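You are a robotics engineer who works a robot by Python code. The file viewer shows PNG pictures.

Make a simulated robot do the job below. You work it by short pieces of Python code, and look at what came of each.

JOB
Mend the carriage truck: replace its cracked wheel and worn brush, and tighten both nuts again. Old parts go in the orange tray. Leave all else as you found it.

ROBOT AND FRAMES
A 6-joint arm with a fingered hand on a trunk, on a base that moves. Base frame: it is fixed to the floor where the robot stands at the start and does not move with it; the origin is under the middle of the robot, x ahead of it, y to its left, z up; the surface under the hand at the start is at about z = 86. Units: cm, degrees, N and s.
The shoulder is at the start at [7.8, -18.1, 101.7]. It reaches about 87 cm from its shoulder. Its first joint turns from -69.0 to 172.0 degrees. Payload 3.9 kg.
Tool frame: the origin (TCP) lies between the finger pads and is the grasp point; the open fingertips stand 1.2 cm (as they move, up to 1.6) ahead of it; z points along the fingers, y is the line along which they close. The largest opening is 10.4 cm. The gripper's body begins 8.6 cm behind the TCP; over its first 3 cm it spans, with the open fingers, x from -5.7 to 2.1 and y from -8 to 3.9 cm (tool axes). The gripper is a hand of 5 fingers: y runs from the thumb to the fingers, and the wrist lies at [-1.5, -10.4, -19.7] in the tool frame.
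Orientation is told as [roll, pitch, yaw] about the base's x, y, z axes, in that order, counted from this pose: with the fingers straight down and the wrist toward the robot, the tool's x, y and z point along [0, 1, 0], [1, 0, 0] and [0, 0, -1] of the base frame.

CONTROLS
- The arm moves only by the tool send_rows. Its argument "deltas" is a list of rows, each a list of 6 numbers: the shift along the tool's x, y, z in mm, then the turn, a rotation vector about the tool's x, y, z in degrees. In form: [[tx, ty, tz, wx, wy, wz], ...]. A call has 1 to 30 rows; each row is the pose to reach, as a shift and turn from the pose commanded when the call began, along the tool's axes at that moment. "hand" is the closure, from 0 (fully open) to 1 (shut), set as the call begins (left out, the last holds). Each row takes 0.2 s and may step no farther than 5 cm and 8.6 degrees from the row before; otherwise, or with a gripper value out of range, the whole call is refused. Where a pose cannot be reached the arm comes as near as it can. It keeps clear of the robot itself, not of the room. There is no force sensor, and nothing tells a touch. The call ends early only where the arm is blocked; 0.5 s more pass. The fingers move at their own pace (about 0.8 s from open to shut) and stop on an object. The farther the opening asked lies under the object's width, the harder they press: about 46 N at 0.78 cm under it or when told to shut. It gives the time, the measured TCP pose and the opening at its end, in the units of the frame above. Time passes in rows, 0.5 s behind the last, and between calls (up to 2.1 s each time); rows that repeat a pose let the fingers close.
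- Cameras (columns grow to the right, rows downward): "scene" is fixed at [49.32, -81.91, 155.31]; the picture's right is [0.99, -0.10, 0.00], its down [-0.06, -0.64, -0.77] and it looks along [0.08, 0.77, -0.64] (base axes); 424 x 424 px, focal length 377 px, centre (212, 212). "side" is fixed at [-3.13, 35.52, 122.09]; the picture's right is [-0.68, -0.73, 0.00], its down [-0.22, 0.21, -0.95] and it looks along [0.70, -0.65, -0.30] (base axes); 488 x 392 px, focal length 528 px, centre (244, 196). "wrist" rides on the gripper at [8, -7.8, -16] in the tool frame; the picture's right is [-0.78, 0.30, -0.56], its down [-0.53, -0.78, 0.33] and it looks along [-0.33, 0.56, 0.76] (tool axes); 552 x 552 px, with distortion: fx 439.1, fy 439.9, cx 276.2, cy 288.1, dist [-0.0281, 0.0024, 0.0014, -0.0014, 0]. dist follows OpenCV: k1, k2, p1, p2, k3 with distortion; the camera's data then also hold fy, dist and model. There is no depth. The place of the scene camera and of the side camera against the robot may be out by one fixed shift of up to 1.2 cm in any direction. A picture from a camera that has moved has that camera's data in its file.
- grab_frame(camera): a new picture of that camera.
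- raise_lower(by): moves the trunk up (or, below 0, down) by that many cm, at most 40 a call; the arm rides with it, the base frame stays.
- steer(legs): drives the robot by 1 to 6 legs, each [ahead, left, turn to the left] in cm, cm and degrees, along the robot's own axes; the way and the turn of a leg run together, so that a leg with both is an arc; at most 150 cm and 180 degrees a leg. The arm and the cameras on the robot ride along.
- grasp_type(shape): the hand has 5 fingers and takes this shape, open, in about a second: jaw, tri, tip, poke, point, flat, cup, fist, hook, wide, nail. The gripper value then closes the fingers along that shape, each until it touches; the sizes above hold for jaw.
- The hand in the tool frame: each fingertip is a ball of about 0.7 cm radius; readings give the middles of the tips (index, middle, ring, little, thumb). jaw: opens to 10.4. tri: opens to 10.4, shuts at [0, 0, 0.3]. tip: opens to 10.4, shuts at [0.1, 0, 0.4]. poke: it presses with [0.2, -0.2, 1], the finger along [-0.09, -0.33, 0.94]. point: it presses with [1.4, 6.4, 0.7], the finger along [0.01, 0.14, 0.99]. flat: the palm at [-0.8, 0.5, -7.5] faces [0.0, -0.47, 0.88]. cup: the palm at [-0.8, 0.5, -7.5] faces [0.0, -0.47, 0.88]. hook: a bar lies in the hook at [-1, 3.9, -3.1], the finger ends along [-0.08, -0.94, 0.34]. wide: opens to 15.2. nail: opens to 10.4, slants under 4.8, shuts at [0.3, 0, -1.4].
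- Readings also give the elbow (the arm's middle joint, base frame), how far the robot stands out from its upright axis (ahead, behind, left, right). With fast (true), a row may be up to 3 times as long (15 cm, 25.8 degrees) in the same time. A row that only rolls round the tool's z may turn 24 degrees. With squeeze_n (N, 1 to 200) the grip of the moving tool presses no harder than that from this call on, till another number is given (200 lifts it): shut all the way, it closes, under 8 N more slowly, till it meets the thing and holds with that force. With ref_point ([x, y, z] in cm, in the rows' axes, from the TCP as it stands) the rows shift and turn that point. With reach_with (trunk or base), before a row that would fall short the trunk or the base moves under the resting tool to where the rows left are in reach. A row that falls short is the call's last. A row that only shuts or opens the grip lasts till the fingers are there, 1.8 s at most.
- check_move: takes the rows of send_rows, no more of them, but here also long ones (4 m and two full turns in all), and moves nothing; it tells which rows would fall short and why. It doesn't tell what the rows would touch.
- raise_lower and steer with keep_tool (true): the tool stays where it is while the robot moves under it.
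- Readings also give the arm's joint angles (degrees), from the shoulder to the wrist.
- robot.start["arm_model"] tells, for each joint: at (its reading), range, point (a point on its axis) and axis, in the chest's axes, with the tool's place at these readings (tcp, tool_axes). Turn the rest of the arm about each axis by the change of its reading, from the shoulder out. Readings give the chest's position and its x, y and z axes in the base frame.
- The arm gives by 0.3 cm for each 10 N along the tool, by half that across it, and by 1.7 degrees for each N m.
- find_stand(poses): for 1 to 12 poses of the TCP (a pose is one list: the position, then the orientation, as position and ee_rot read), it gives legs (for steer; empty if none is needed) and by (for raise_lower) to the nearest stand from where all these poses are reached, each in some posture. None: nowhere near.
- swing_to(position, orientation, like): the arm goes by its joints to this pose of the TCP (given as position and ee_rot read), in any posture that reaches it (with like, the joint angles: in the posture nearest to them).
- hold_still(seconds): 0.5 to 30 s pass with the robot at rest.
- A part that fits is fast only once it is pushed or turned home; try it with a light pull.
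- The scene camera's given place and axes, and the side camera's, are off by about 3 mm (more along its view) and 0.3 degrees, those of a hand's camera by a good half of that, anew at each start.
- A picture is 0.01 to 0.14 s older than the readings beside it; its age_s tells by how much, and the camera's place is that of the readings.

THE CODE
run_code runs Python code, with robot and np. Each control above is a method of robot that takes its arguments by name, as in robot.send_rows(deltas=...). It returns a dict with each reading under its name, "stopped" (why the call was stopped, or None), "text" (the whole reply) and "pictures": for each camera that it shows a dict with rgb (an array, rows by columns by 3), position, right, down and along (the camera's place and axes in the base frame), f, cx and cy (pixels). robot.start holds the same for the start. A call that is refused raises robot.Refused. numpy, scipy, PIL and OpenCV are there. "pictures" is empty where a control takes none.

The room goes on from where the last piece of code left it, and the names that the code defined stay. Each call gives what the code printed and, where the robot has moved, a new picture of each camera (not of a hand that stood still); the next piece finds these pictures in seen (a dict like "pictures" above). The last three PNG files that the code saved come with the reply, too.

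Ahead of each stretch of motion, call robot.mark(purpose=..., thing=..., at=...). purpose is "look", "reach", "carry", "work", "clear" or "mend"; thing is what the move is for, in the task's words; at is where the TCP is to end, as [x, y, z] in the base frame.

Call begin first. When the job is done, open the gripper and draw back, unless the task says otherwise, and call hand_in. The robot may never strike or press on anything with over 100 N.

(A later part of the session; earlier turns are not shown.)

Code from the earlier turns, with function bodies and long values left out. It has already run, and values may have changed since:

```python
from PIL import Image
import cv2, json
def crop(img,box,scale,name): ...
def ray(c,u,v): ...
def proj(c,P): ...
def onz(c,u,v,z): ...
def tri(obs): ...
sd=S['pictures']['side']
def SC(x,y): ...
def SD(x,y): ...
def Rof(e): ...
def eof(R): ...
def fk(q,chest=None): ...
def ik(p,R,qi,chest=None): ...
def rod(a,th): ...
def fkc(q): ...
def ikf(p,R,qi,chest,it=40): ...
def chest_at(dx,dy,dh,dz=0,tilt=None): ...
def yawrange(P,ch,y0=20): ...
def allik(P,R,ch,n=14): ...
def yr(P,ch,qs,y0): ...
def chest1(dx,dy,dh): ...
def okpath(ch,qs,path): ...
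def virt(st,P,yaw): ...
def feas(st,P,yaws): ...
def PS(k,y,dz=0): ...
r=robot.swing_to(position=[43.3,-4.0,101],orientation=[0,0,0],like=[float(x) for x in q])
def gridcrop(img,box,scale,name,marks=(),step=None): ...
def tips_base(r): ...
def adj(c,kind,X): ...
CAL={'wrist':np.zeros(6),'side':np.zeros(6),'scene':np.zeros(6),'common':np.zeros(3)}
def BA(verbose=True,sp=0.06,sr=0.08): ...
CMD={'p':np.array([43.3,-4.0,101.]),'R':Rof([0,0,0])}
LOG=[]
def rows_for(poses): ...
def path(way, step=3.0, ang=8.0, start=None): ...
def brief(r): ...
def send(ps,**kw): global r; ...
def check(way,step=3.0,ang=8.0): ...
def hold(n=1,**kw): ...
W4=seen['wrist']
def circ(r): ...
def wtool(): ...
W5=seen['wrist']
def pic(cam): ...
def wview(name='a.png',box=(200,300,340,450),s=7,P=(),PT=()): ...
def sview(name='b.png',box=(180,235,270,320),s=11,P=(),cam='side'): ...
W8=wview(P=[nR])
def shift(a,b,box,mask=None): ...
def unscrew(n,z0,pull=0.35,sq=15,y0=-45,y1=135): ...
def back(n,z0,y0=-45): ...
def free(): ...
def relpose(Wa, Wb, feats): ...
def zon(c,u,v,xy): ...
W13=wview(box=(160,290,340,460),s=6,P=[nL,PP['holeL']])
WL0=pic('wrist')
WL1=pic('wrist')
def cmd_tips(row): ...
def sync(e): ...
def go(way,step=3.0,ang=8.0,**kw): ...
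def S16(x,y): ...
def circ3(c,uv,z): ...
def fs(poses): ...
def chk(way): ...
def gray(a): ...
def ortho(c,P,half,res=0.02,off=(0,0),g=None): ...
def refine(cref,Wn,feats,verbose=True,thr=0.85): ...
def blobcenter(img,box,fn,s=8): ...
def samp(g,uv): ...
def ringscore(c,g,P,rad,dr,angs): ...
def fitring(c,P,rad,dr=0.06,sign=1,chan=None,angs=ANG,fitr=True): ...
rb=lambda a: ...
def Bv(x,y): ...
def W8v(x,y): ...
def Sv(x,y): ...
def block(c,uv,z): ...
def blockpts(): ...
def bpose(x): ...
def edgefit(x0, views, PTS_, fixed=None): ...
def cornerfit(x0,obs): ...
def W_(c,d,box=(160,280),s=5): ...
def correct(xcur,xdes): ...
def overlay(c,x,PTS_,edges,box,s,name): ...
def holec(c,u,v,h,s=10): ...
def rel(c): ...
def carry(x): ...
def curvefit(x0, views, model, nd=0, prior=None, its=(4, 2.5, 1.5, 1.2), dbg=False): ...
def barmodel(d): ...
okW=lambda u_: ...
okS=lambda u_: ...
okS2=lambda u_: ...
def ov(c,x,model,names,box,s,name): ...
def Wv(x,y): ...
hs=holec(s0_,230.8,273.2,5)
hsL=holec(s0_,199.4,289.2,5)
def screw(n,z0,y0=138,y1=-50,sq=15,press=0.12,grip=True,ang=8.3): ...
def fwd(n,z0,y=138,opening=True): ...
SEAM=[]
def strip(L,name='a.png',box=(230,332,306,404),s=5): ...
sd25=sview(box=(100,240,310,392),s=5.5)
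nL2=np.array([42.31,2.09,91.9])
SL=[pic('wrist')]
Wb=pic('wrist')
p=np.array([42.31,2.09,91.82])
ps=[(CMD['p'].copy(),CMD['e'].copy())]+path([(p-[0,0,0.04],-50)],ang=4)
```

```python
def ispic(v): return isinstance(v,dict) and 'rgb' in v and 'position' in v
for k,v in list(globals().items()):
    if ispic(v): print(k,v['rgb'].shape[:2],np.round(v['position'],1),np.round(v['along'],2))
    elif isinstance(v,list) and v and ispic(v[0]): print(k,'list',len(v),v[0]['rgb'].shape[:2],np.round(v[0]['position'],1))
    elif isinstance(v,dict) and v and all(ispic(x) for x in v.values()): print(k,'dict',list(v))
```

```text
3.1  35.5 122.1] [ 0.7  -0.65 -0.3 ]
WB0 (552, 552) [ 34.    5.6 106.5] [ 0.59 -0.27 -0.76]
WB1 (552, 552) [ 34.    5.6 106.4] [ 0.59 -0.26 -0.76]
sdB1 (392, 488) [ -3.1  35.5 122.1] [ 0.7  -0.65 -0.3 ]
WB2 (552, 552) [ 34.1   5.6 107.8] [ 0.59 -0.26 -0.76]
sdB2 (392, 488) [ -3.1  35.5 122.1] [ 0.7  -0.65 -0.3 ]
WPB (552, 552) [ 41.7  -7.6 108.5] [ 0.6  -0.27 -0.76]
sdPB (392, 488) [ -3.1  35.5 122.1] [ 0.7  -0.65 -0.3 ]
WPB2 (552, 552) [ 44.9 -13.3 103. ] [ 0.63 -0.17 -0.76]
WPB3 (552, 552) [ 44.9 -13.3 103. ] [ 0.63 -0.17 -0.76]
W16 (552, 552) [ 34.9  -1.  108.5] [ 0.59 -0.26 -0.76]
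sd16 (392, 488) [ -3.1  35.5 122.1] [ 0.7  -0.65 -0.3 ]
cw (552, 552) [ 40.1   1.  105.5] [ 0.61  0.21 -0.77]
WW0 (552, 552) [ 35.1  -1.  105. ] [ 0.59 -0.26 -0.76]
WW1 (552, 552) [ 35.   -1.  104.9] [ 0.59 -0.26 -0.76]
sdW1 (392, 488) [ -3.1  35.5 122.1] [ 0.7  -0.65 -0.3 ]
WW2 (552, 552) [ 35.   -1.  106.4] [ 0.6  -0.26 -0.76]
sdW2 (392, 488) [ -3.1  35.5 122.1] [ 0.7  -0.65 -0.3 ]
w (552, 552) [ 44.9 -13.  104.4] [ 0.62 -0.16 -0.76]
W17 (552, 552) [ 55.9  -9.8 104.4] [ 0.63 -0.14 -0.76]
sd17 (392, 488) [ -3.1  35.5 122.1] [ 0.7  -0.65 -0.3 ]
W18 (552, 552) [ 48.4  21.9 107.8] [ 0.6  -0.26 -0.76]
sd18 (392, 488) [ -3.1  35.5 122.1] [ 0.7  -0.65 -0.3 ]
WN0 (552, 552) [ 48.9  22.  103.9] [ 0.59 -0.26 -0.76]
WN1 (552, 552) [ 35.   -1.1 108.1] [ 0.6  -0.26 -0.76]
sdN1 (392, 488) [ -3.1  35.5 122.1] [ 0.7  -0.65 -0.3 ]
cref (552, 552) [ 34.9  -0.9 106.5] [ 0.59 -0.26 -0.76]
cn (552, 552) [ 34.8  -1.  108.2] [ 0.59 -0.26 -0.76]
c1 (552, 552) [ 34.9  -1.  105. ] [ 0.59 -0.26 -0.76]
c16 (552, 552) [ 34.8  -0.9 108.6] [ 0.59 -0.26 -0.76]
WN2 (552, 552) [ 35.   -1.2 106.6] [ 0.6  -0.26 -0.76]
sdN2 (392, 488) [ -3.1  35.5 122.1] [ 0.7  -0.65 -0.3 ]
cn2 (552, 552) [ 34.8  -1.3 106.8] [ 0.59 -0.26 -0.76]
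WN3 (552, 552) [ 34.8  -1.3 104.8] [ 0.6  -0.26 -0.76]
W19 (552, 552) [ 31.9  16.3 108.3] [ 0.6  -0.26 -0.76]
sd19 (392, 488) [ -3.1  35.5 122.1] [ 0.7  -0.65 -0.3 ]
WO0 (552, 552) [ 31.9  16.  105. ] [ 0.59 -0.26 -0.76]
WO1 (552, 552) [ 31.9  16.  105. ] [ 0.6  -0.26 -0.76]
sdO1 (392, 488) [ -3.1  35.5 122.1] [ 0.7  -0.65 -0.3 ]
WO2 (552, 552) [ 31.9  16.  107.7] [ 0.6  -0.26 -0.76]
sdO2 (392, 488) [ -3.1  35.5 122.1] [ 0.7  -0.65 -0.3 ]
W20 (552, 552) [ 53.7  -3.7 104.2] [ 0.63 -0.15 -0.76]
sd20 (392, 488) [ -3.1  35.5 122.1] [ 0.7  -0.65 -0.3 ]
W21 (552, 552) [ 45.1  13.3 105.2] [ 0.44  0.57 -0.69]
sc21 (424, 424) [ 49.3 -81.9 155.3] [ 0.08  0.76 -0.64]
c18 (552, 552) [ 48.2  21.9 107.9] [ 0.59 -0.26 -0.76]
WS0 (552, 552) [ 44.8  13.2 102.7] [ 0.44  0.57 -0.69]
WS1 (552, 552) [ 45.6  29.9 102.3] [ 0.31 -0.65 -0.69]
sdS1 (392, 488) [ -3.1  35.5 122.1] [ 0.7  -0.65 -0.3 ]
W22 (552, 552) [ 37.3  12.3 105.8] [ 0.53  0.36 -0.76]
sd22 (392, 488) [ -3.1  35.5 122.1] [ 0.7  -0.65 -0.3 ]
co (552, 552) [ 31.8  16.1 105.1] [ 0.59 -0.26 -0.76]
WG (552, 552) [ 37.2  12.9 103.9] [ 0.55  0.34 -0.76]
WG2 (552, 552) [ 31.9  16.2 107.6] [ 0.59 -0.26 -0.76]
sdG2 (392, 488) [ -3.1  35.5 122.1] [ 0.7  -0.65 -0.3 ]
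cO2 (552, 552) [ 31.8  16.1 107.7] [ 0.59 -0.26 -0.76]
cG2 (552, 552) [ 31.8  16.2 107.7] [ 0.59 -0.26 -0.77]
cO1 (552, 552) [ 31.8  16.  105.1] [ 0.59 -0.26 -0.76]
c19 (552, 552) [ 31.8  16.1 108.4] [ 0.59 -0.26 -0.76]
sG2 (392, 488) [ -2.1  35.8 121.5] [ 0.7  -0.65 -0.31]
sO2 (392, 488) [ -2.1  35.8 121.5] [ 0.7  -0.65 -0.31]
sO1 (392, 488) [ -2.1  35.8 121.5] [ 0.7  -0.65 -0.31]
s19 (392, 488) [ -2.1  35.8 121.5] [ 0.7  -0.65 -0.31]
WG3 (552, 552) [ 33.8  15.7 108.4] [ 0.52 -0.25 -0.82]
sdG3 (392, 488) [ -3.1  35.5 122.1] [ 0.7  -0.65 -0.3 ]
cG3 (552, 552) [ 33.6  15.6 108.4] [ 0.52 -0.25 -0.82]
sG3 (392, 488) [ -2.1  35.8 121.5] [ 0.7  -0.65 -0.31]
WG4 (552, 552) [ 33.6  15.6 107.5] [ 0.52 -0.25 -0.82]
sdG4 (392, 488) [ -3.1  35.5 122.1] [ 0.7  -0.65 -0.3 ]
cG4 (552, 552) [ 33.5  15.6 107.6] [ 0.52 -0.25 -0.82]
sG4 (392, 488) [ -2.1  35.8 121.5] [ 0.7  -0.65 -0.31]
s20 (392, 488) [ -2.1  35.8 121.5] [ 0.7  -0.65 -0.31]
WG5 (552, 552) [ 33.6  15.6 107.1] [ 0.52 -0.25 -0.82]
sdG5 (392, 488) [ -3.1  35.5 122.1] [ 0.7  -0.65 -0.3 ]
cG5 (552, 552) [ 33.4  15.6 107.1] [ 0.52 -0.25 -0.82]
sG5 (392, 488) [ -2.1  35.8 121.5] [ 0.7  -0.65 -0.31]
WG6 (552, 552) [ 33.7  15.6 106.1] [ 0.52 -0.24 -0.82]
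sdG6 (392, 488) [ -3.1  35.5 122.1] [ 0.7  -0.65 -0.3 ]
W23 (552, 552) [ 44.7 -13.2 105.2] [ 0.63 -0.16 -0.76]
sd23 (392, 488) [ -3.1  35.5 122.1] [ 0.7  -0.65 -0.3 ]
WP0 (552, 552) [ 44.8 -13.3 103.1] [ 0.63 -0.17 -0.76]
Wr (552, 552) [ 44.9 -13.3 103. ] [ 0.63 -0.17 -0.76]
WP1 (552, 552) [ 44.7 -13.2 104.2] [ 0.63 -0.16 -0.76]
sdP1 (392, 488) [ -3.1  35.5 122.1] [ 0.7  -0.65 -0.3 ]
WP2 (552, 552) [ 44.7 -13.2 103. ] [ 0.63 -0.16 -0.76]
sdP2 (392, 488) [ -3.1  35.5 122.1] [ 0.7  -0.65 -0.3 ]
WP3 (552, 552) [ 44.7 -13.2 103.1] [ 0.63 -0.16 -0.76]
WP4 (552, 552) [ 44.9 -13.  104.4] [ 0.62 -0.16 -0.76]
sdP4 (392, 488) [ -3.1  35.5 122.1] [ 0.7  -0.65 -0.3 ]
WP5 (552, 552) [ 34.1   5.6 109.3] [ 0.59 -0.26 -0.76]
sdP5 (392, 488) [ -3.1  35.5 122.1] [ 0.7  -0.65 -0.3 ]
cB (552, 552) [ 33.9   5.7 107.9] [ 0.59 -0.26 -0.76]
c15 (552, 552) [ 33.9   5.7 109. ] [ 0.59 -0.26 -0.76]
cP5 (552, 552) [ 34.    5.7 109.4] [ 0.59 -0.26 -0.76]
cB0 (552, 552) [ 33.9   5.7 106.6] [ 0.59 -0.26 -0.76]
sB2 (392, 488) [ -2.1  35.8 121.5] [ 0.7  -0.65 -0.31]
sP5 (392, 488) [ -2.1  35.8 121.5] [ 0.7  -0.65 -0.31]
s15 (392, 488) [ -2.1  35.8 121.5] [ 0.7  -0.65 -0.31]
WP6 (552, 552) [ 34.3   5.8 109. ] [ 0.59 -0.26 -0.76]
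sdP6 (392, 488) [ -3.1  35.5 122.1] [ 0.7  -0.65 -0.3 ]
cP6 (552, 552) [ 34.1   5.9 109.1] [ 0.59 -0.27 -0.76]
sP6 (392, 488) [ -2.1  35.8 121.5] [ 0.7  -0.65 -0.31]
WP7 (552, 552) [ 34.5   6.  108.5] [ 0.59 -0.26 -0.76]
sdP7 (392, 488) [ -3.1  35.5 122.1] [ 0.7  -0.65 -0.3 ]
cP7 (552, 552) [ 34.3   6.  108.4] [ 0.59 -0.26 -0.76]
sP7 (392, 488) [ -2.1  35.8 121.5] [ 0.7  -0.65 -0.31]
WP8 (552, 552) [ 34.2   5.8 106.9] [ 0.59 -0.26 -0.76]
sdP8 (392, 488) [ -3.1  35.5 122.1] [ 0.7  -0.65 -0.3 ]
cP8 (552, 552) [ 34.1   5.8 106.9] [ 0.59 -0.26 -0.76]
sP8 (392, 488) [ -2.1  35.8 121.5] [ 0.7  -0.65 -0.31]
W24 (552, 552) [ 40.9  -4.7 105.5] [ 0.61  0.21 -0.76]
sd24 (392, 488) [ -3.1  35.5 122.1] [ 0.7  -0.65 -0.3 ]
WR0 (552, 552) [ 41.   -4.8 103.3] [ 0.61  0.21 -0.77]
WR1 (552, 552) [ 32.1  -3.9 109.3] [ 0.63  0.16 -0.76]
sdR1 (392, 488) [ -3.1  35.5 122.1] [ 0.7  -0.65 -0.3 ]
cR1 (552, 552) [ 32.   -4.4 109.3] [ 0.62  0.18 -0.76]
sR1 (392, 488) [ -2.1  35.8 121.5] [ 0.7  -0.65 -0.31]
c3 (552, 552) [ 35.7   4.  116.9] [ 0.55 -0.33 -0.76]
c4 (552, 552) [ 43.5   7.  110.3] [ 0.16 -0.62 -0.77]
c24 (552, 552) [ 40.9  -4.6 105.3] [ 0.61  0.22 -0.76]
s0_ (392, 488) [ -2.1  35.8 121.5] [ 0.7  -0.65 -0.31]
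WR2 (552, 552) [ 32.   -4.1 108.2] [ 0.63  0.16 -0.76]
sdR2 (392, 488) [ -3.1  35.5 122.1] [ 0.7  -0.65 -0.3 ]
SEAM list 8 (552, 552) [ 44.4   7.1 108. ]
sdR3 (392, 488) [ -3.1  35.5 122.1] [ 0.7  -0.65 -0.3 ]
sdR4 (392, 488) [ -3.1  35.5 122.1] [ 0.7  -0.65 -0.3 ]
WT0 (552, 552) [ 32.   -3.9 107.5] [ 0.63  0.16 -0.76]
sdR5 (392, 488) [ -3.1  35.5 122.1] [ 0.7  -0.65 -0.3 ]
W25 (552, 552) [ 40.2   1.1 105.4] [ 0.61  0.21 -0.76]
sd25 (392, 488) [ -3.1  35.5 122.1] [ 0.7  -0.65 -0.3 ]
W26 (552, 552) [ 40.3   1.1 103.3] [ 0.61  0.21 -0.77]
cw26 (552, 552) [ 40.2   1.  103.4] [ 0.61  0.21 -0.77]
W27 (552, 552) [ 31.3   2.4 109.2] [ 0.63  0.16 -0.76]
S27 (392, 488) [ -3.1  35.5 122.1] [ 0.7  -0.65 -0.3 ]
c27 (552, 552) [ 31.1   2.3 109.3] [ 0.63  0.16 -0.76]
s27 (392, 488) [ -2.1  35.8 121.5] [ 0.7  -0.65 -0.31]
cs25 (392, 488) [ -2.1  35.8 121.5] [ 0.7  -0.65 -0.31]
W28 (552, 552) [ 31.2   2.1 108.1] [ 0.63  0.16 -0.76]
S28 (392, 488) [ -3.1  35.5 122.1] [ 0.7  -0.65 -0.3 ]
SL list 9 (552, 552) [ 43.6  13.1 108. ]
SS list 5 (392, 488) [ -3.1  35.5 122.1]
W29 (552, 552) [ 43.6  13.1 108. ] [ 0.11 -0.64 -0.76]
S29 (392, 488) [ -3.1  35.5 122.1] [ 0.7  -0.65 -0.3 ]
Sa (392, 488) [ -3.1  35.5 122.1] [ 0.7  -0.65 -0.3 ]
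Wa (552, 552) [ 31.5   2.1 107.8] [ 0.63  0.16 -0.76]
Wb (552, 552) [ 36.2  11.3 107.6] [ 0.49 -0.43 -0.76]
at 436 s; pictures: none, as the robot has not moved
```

```python
out=[]
for k,v in list(globals().items()):
    if k=='WB0': break
    if ispic(v) and v['rgb'].shape[0]==552: out.append((k,np.round(v['position'],1).tolist(),np.round(v['along'],2).tolist()))
for o in out: print(o)
```

```text
('W1', [26.0, -30.3, 156.5], [0.55, -0.33, -0.76])
('W0', [26.0, -30.3, 126.3], [0.56, -0.33, -0.76])
('W2', [28.4, -6.2, 156.5], [0.63, 0.13, -0.76])
('Wc', [38.4, 12.3, 107.7], [0.39, -0.52, -0.76])
('W3', [35.9, 3.9, 116.8], [0.55, -0.34, -0.76])
('c', [31.8, 16.0, 105.1], [0.59, -0.26, -0.76])
('W4', [43.4, 6.9, 110.2], [0.15, -0.63, -0.76])
('W5', [43.4, 6.9, 107.8], [0.16, -0.63, -0.76])
('WT', [8.1, -7.8, -15.8], [-0.33, 0.55, 0.76])
('W6', [34.6, 3.4, 107.8], [0.58, -0.28, -0.77])
('W7', [42.6, -15.4, 107.8], [-0.16, 0.63, -0.76])
('W8', [43.2, 7.1, 107.8], [0.16, -0.63, -0.76])
('W9', [43.1, -15.3, 107.8], [-0.17, 0.64, -0.75])
('W10', [43.0, -15.3, 108.1], [-0.16, 0.63, -0.76])
('ca', [41.5, -7.6, 108.5], [0.59, -0.26, -0.76])
('cb', [41.5, -7.6, 108.5], [0.59, -0.26, -0.76])
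('W11', [43.7, -15.2, 108.5], [-0.19, 0.62, -0.76])
('W12', [41.1, -5.8, 103.9], [0.59, 0.27, -0.76])
('WPR', [41.0, -5.8, 103.2], [0.59, 0.27, -0.76])
('W13', [43.2, 12.6, 109.5], [0.12, -0.64, -0.76])
('WL0', [43.7, 12.6, 107.9], [0.1, -0.64, -0.76])
('WL1', [43.7, 12.5, 107.8], [0.1, -0.64, -0.76])
('W14', [42.8, -9.9, 108.3], [-0.19, 0.63, -0.76])
('WPL', [40.4, 0.2, 103.2], [0.59, 0.27, -0.76])
('W15', [34.1, 5.6, 108.9], [0.59, -0.27, -0.76])
at 436 s; pictures: none, as the robot has not moved
```

```python
def cropc(w,c,h=14,s=10):
    M=np.array([[s,0,-(c[0]-h)*s],[0,s,-(c[1]-h)*s]],float)
    return cv2.warpAffine(w['rgb'],M,(2*h*s,2*h*s),flags=cv2.INTER_CUBIC)
L=[WL0,WL1,W5,SL[3],SL[4],SL[5],SL[6],SL[7],SL[8],SEAM[4],SEAM[5],SEAM[6]]
ims=[cropc(w,(273,367),h=18,s=8) for w in L]
Image.fromarray(np.vstack([np.hstack(ims[i:i+4]) for i in range(0,12,4)])).save('a.png')
strip([W13,WL0,WL1,W4,W5,W8],'b.png',box=(222,325,314,415),s=5)
```

```text
at 436 s; pictures: a.png, b.png
```

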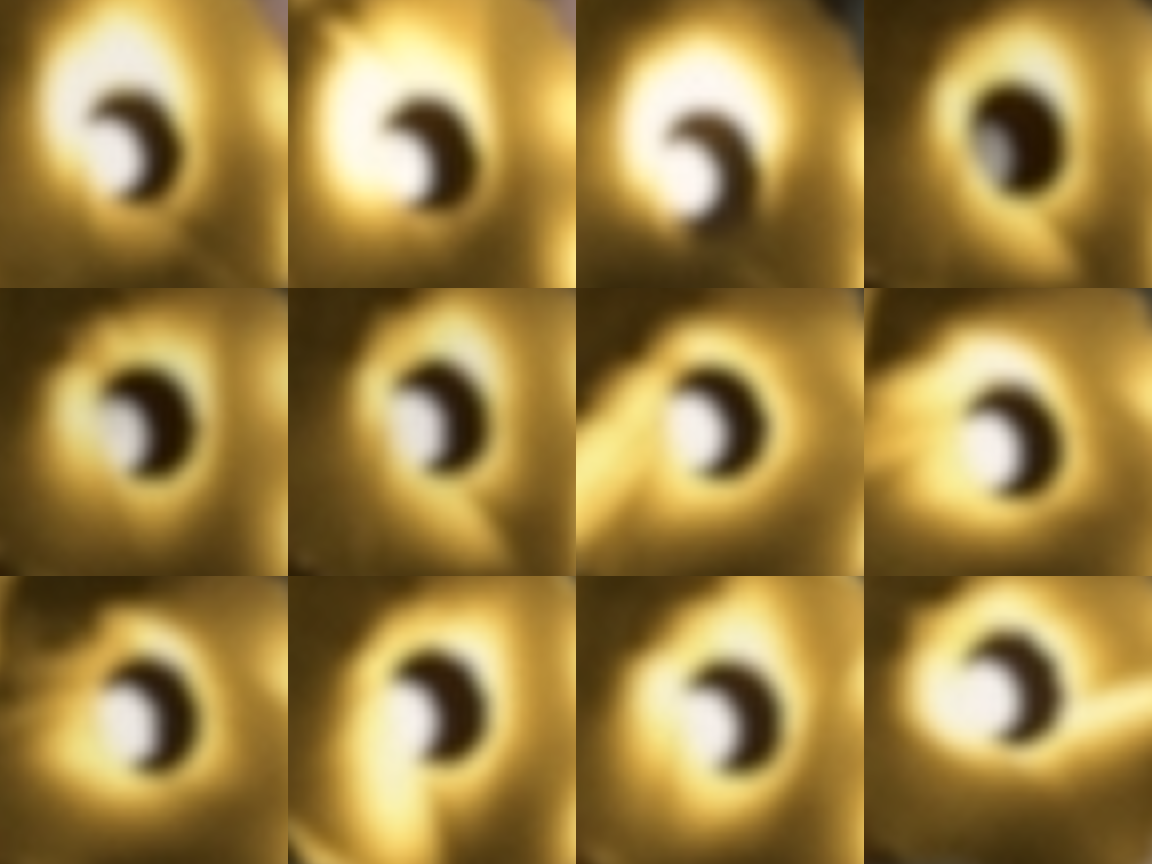

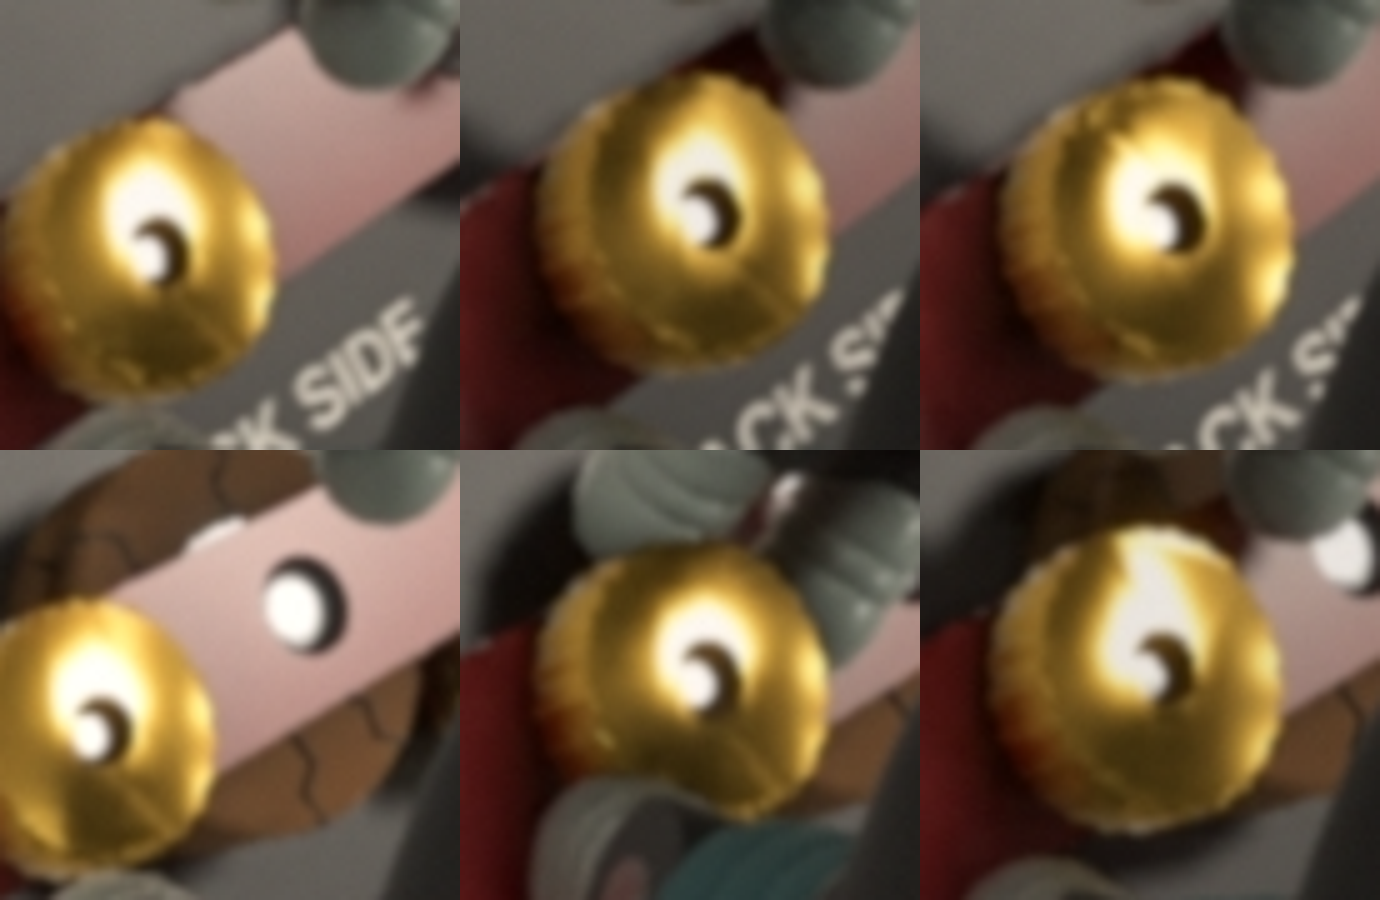

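```python
from scipy.ndimage import map_coordinates
def cres(w,c0=(274,366.5),g=2.2):
    im=(w['rgb'].astype(float)/255)**g
    G=cv2.GaussianBlur(im[...,1],(0,0),0.6)
    # darkest point of crescent near c0
    sub=cv2.GaussianBlur(im[...,1],(0,0),1.0)[int(c0[1])-4:int(c0[1])+5,int(c0[0])-4:int(c0[0])+7]
    j,i=np.unravel_index(sub.argmin(),sub.shape);c=np.array([int(c0[0])-4+i,int(c0[1])-4+j],float)
    d=np.array([0.94,-0.34]);n=np.array([0.34,0.94]);t=np.arange(-12,10,0.05)
    best=None
    res=[]
    for off in np.arange(-4,4.1,0.5):
        pts=c+off*n+t[:,None]*d
        pr=map_coordinates(im[...,1],[pts[:,1],pts[:,0]],order=3)
        k=np.argmin(np.where(abs(t)<3,pr,9));lo=pr[k]
        gr=np.gradient(cv2.GaussianBlur(pr[None],(0,0),8)[0])
        a=k-120+np.argmin(gr[k-120:k]);b=k+np.argmax(gr[k:k+120])
        res.append((off,t[a],t[b]))
    res=np.array(res)
    # vertex of each edge
    def vert(y):
        m=np.argmax(np.convolve(y,np.ones(5)/5,'same')[2:-2])+2;s=slice(max(m-4,0),m+5);q=np.polyfit(res[s,0],y[s],2);x=np.clip(-q[1]/2/q[0],res[s,0][0],res[s,0][-1]);return np.polyval(q,x)
    return round(vert(res[:,2]+20)-vert(res[:,1]+20),2)
for nm,w in [('L orig',WL0),('L orig-180',WL1),('R orig',W5),('R orig-170',W8)]+[('L%d'%(i+1),SL[i]) for i in range(3,9)]+[('R%d'%(i+1),SEAM[i]) for i in range(3,7)]:
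    print(nm,cres(w,(273,368) if 'orig' in nm else (274,366.5)),cres(w,(273,368) if 'orig' in nm else (274,366.5),g=1))
```

```text
L orig 6.05 4.83
L orig-180 6.84 5.66
R orig 5.95 4.81
R orig-170 6.11 5.69
L4 7.69 6.76
L5 7.27 5.97
L6 6.71 5.45
L7 6.36 5.06
L8 6.33 4.97
L9 6.39 5.02
R4 7.91 6.58
R5 7.49 6.12
R6 6.68 5.46
R7 6.51 5.15
at 436 s; pictures: none, as the robot has not moved
```

```python
def topview(w,c,R=1.3,N=400):
    cc=adj(w,'wrist',CAL);P0=onz(cc,*c,91.85)
    g=np.linspace(-R,R,N);X,Y=np.meshgrid(g,-g)
    P=np.stack([P0[0]+X.ravel(),P0[1]+Y.ravel(),np.full(N*N,91.85)],1);uv=proj(cc,P).astype(np.float32)-0.5
    return cv2.remap(w['rgb'],uv[:,0].reshape(N,N),uv[:,1].reshape(N,N),cv2.INTER_CUBIC)
def hp(a):
    g=np.log(a.astype(np.float32)[...,:2].mean(2)+5);d=cv2.GaussianBlur(g,(0,0),3)-cv2.GaussianBlur(g,(0,0),14)
    return np.repeat(np.clip(128+d*900,0,255).astype(np.uint8)[...,None],3,2)
cs_=[(274.6,366.2),(273.3,367.0),(274.3,368.9),(274.3,367.2)]
T=[topview(w,c) for w,c in zip(SL[5:9],cs_)]
Image.fromarray(np.vstack([np.hstack(T),np.hstack([hp(t) for t in T])])).save('a.png')
T2=[topview(w,c) for w,c in zip([SEAM[4],SEAM[5],SEAM[6],SEAM[7]],[(274,366),(275,368),(274,365),(259,377)])]
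Image.fromarray(np.vstack([np.hstack(T2),np.hstack([hp(t) for t in T2])])).save('b.png')
```

```text
at 436 s; pictures: a.png, b.png
```

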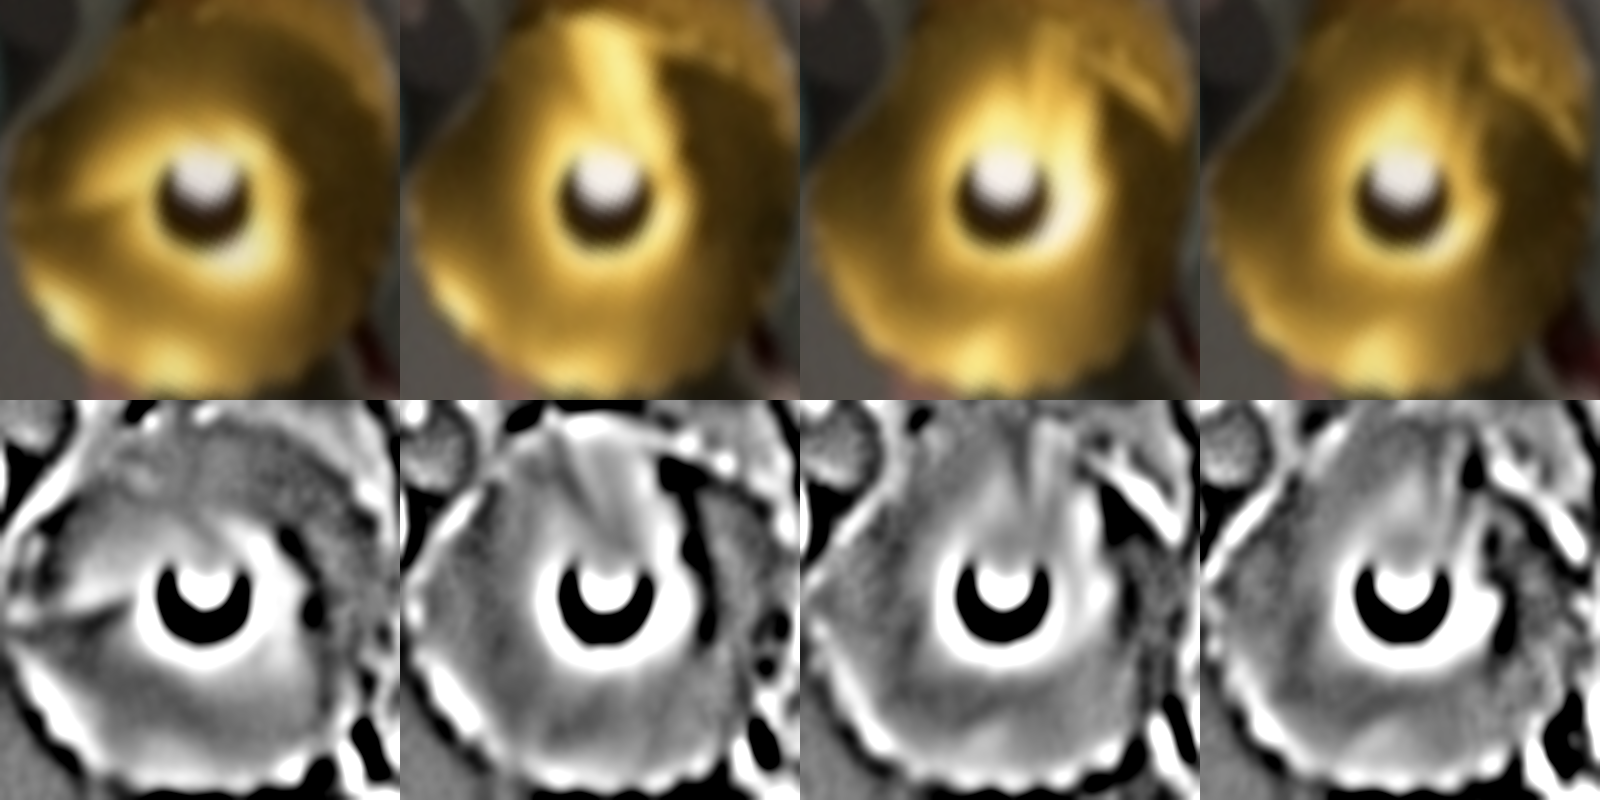

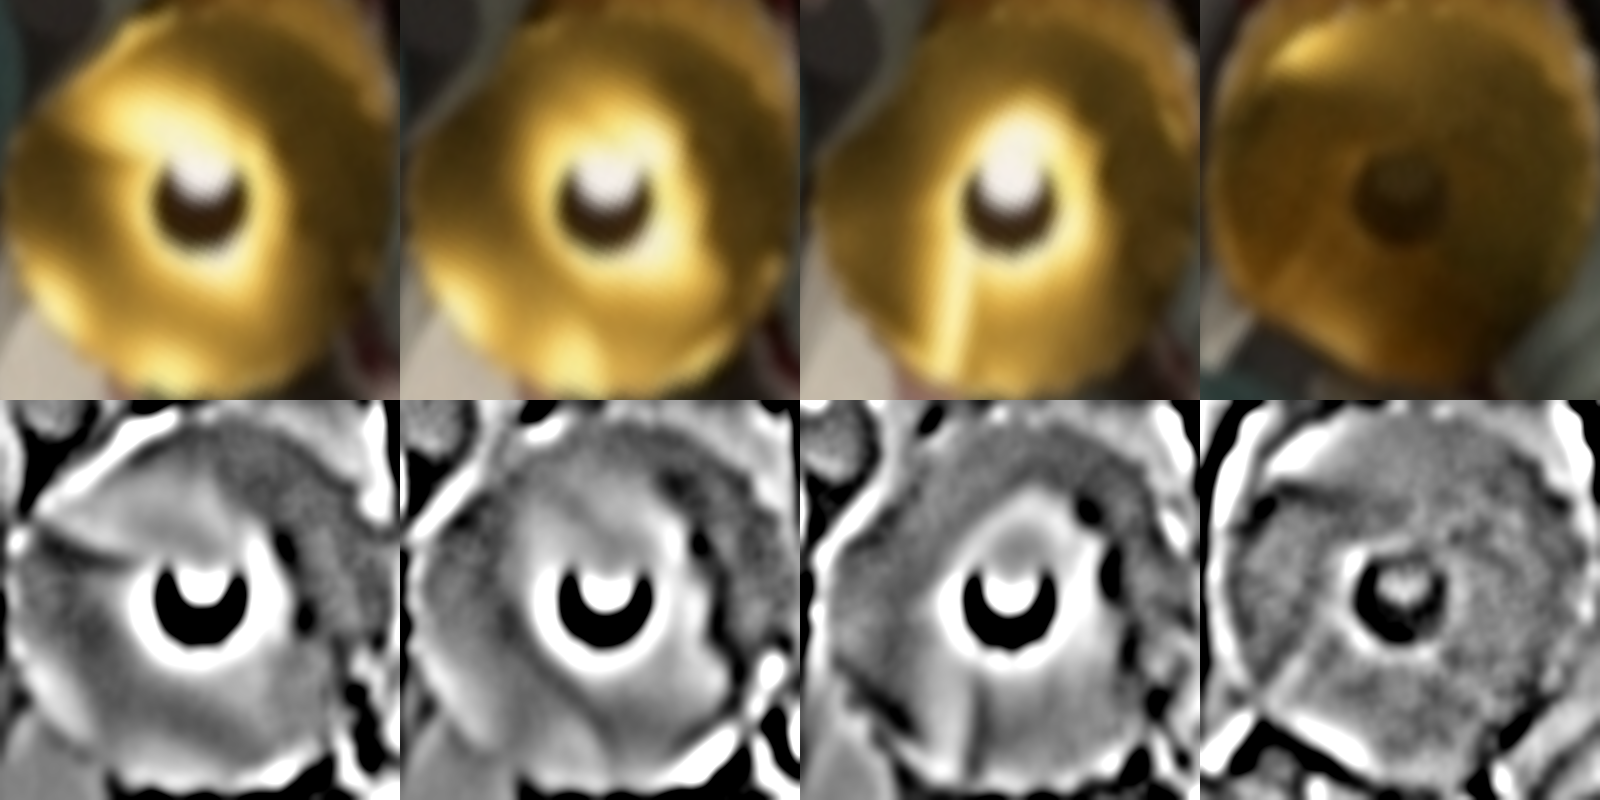

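```python
ps=path([(CMD['p'],-62)],ang=3)
print(robot.check_move(deltas=rows_for([(p_,Rof(e)) for p_,e in ps]))['text'])
print(r["joints allow a turn about the tool's z of"], [ (j['range']) for j in robot.start['arm_model']['joints']] if 'joints' in robot.start['arm_model'] else robot.start['arm_model'])
```

```text
every row is in reach
fingertips at the last pose, as now bent (base frame): [[43.8, 1.5, 91.4], [42.0, 0.5, 91.5], [39.9, 1.5, 98.3], [38.8, 0.9, 98.8], [41.1, 3.5, 91.6]]
[20.0, -190.0] {'at': [68.86, 109.54, 0.0, 127.46, 115.36, -92.01, 34.9], 'range': [[-66.0, 170.0], [-23.0, 147.0], [0.0, 0.0], [2.0, 144.0], [-164.0, 164.0], [-115.0, 115.0], [-172.0, 172.0]], 'point': [[3.85, -10.78, 0.12], [3.85, -17.75, 0.15], [0.74, -27.1, 1.37], [-5.44, -48.9, 7.03], [-0.91, -45.55, 15.47], [11.05, -38.75, 32.0], [15.4, -38.78, 28.63]], 'axis': [[-0.001, -1.0, 0.0036], [-0.3596, -0.003, -0.9331], [0.0, 0.0, 0.0], [-0.879, 0.3366, 0.3377], [0.4758, 0.5751, 0.6655], [0.3496, -0.8179, 0.4569], [0.7899, -0.0049, -0.6132]], 'slides': [False, False, False, False, False, False, False], 'tcp': [26.3, -37.37, 15.69], 'tool_axes': [[0.0016, 1.0, -0.006], [0.9651, 0.0, 0.2618], [0.2618, -0.0062, -0.9651]]}
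at 436 s; pictures: scene, wrist, side
```

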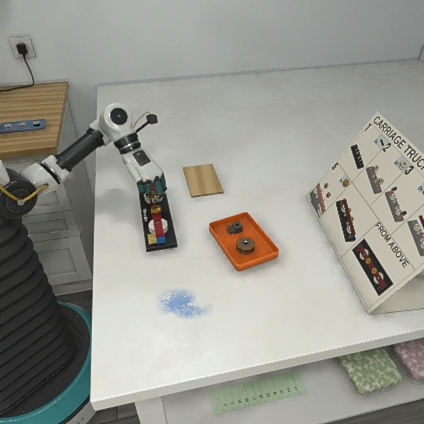

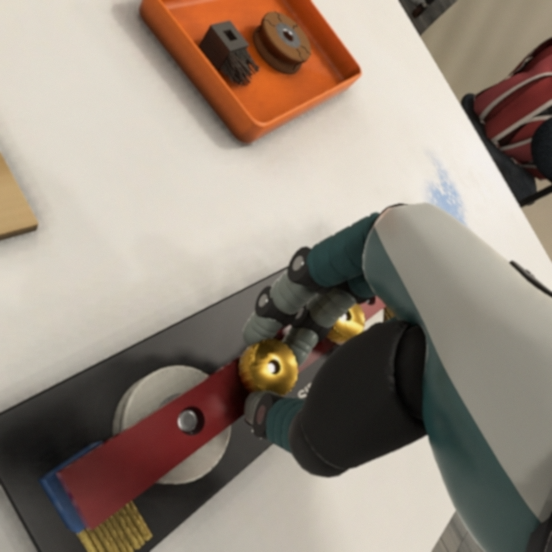

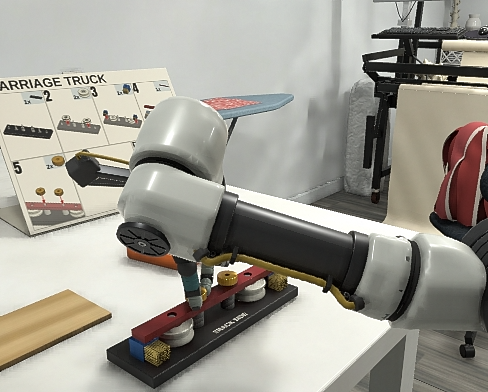

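```python
robot.mark(purpose='work',thing='left nut',at=[42.31,2.09,91.78])
send(path([(CMD['p'],-62)],ang=3));circ(r);SL.append(pic('wrist'))
c_=holec(SL[-1],276,367,9);print(c_,cres(SL[-1],g=1))
T=[topview(SL[7],cs_[2]),topview(SL[8],cs_[3]),topview(SL[9],(c_[0]-1.5,c_[1]))]
Image.fromarray(np.vstack([np.hstack(T),np.hstack([hp(t) for t in T])])).save('a.png')
strip(SL[-2:],'b.png',box=(222,315,324,425),s=6)
print(shift(sd25['rgb'],pic('side')['rgb'],(210,305,255,338)))
```

```text
t 437.1 pos [42.34, 2.15, 91.68] rot [0.1, 0.1, -61.4] open 1.42 stop None | cmd [42.31  2.09 91.78] [  0.   0. -62.]
   tips [0.72, 1.41, 0.42] [-0.94, 1.21, 0.26] [-0.74, -1.71, 0.29] q [17.2, 0.1, 0.0, 88.0, -38.5, -110.3, 91.8] chest [-13.14, -3.4, 133.48]
   circle tool [ 0.07 -0.19] r 1.72 world [42.31  2.35 91.36]
(np.float64(274.81194539249145), np.float64(367.44092551696446)) 6.65
(array([0., 0.]), 0.99)
at 437 s; pictures: scene, wrist, side, a.png, b.png
```

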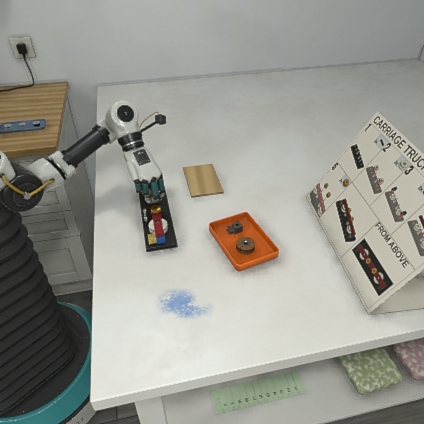

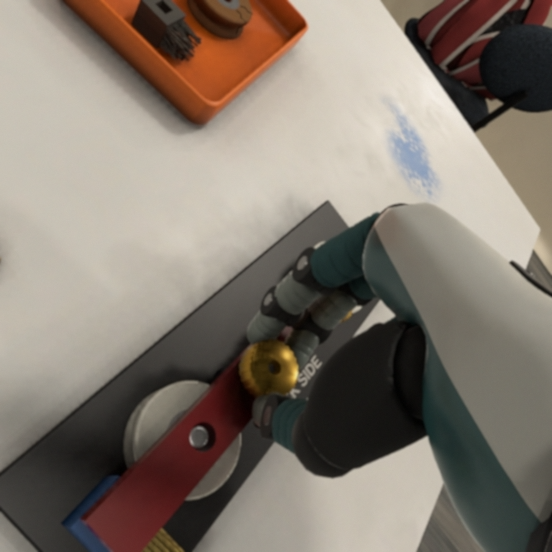

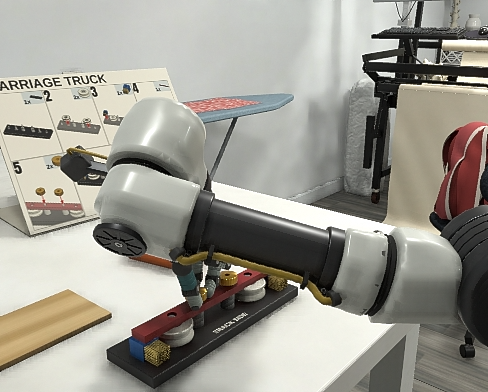

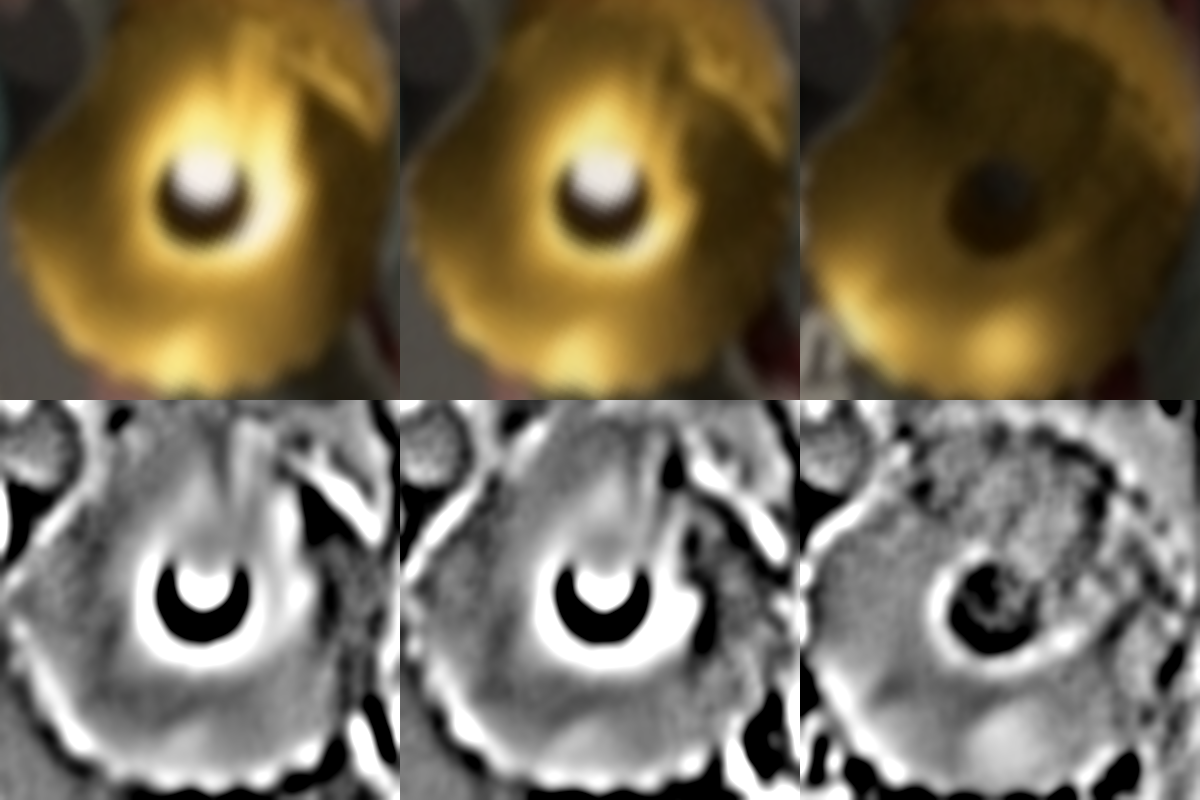

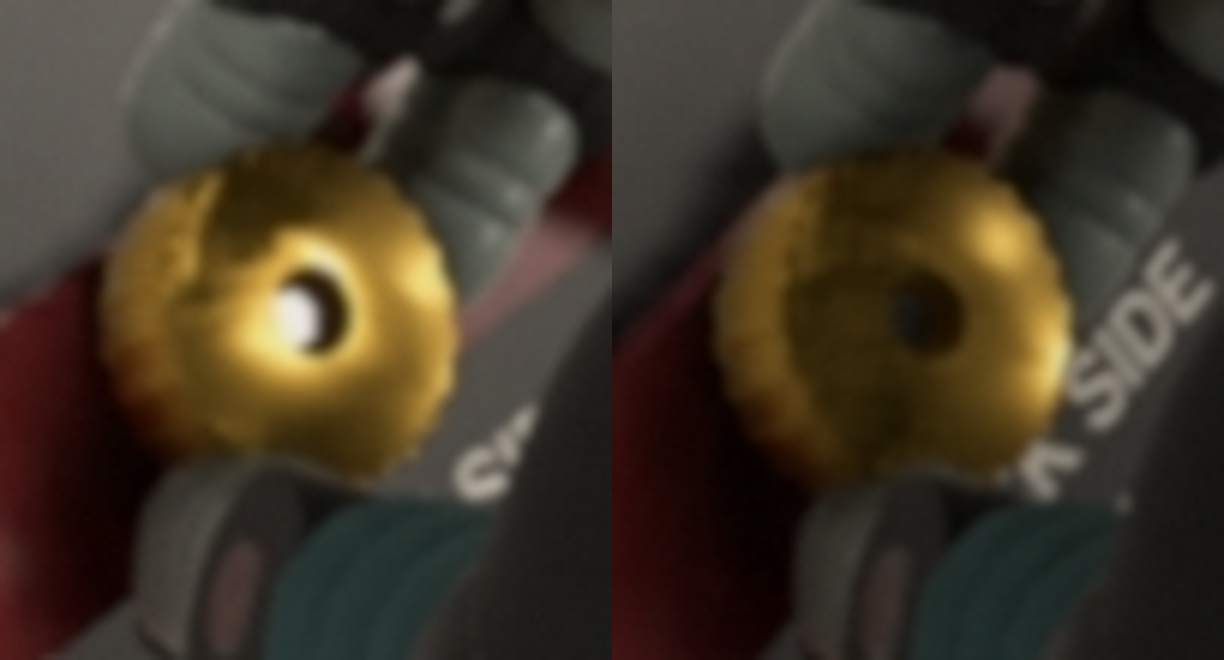

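```python
robot.mark(purpose='clear',thing='left nut',at=[42.31,2.09,95.0])
p0=CMD['p'].copy();e0=CMD['e'].copy()
send([(p0,e0),(p0,e0),(p0+[0,0,0.3],e0),(p0+[0,0,1.5],e0),(p0+[0,0,3.2],e0+[0,0,5])],hand=0.63)
robot.mark(purpose='clear',thing='carriage truck',at=[44.0,3.0,104.0])
go([([43.0,2.5,99.5],-30),([44.0,3.0,104.0],5)],hand=0.0)
WF=pic('wrist');SF=pic('side');CF=pic('scene')
Image.fromarray(WF['rgb']).resize((1104,1104),Image.BICUBIC).save('a.png')
Image.fromarray(np.vstack([gridcrop(w['rgb'],(95,215,310,392),4,'b.png') for w in (sd,SF)])).save('b.png')
gridcrop(CF['rgb'],(120,150,300,290),6,'c.png')
hl=holec(SF,195.6,291,5);hr2=holec(SF,227.3,274.8,5);print(hl,hr2,'diff now',np.subtract(hl,hr2),'diff orig',np.subtract(hsL,hs))
print(shift(sd25['rgb'],SF['rgb'],(210,305,255,338)))
```

```text
t 439.4 pos [42.39, 2.02, 94.92] rot [0.0, 0.3, -56.8] open 3.82 stop None | cmd [42.31  2.09 94.98] [  0.   0. -57.]
   tips [0.86, 2.63, 0.35] [-0.93, 2.69, 0.38] [-0.04, -2.67, 0.25] q [17.8, 0.3, 0.0, 93.6, -39.5, -112.4, 84.0] chest [-13.13, -3.41, 133.48]
t 441.7 pos [44.04, 2.99, 104.04] rot [-0.2, 0.2, 5.4] open 9.73 stop None | cmd [ 44.   3. 104.] [0. 0. 5.]
   tips [0.8, 5.66, 0.29] [-0.84, 5.88, 0.52] [0.04, -5.88, 0.2] q [14.0, 14.0, 0.0, 120.8, -8.5, -104.9, 33.0] chest [-13.16, -3.54, 133.41]
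(np.float64(195.4841227125942), np.float64(290.9763724434876)) (np.float64(227.27888446215138), np.float64(274.8094621513944)) diff now [-31.79  16.17] diff orig [-31.37  16.12]
(array([0., 0.]), 0.99)
at 443 s; pictures: scene, wrist, side, a.png, b.png, c.png
```

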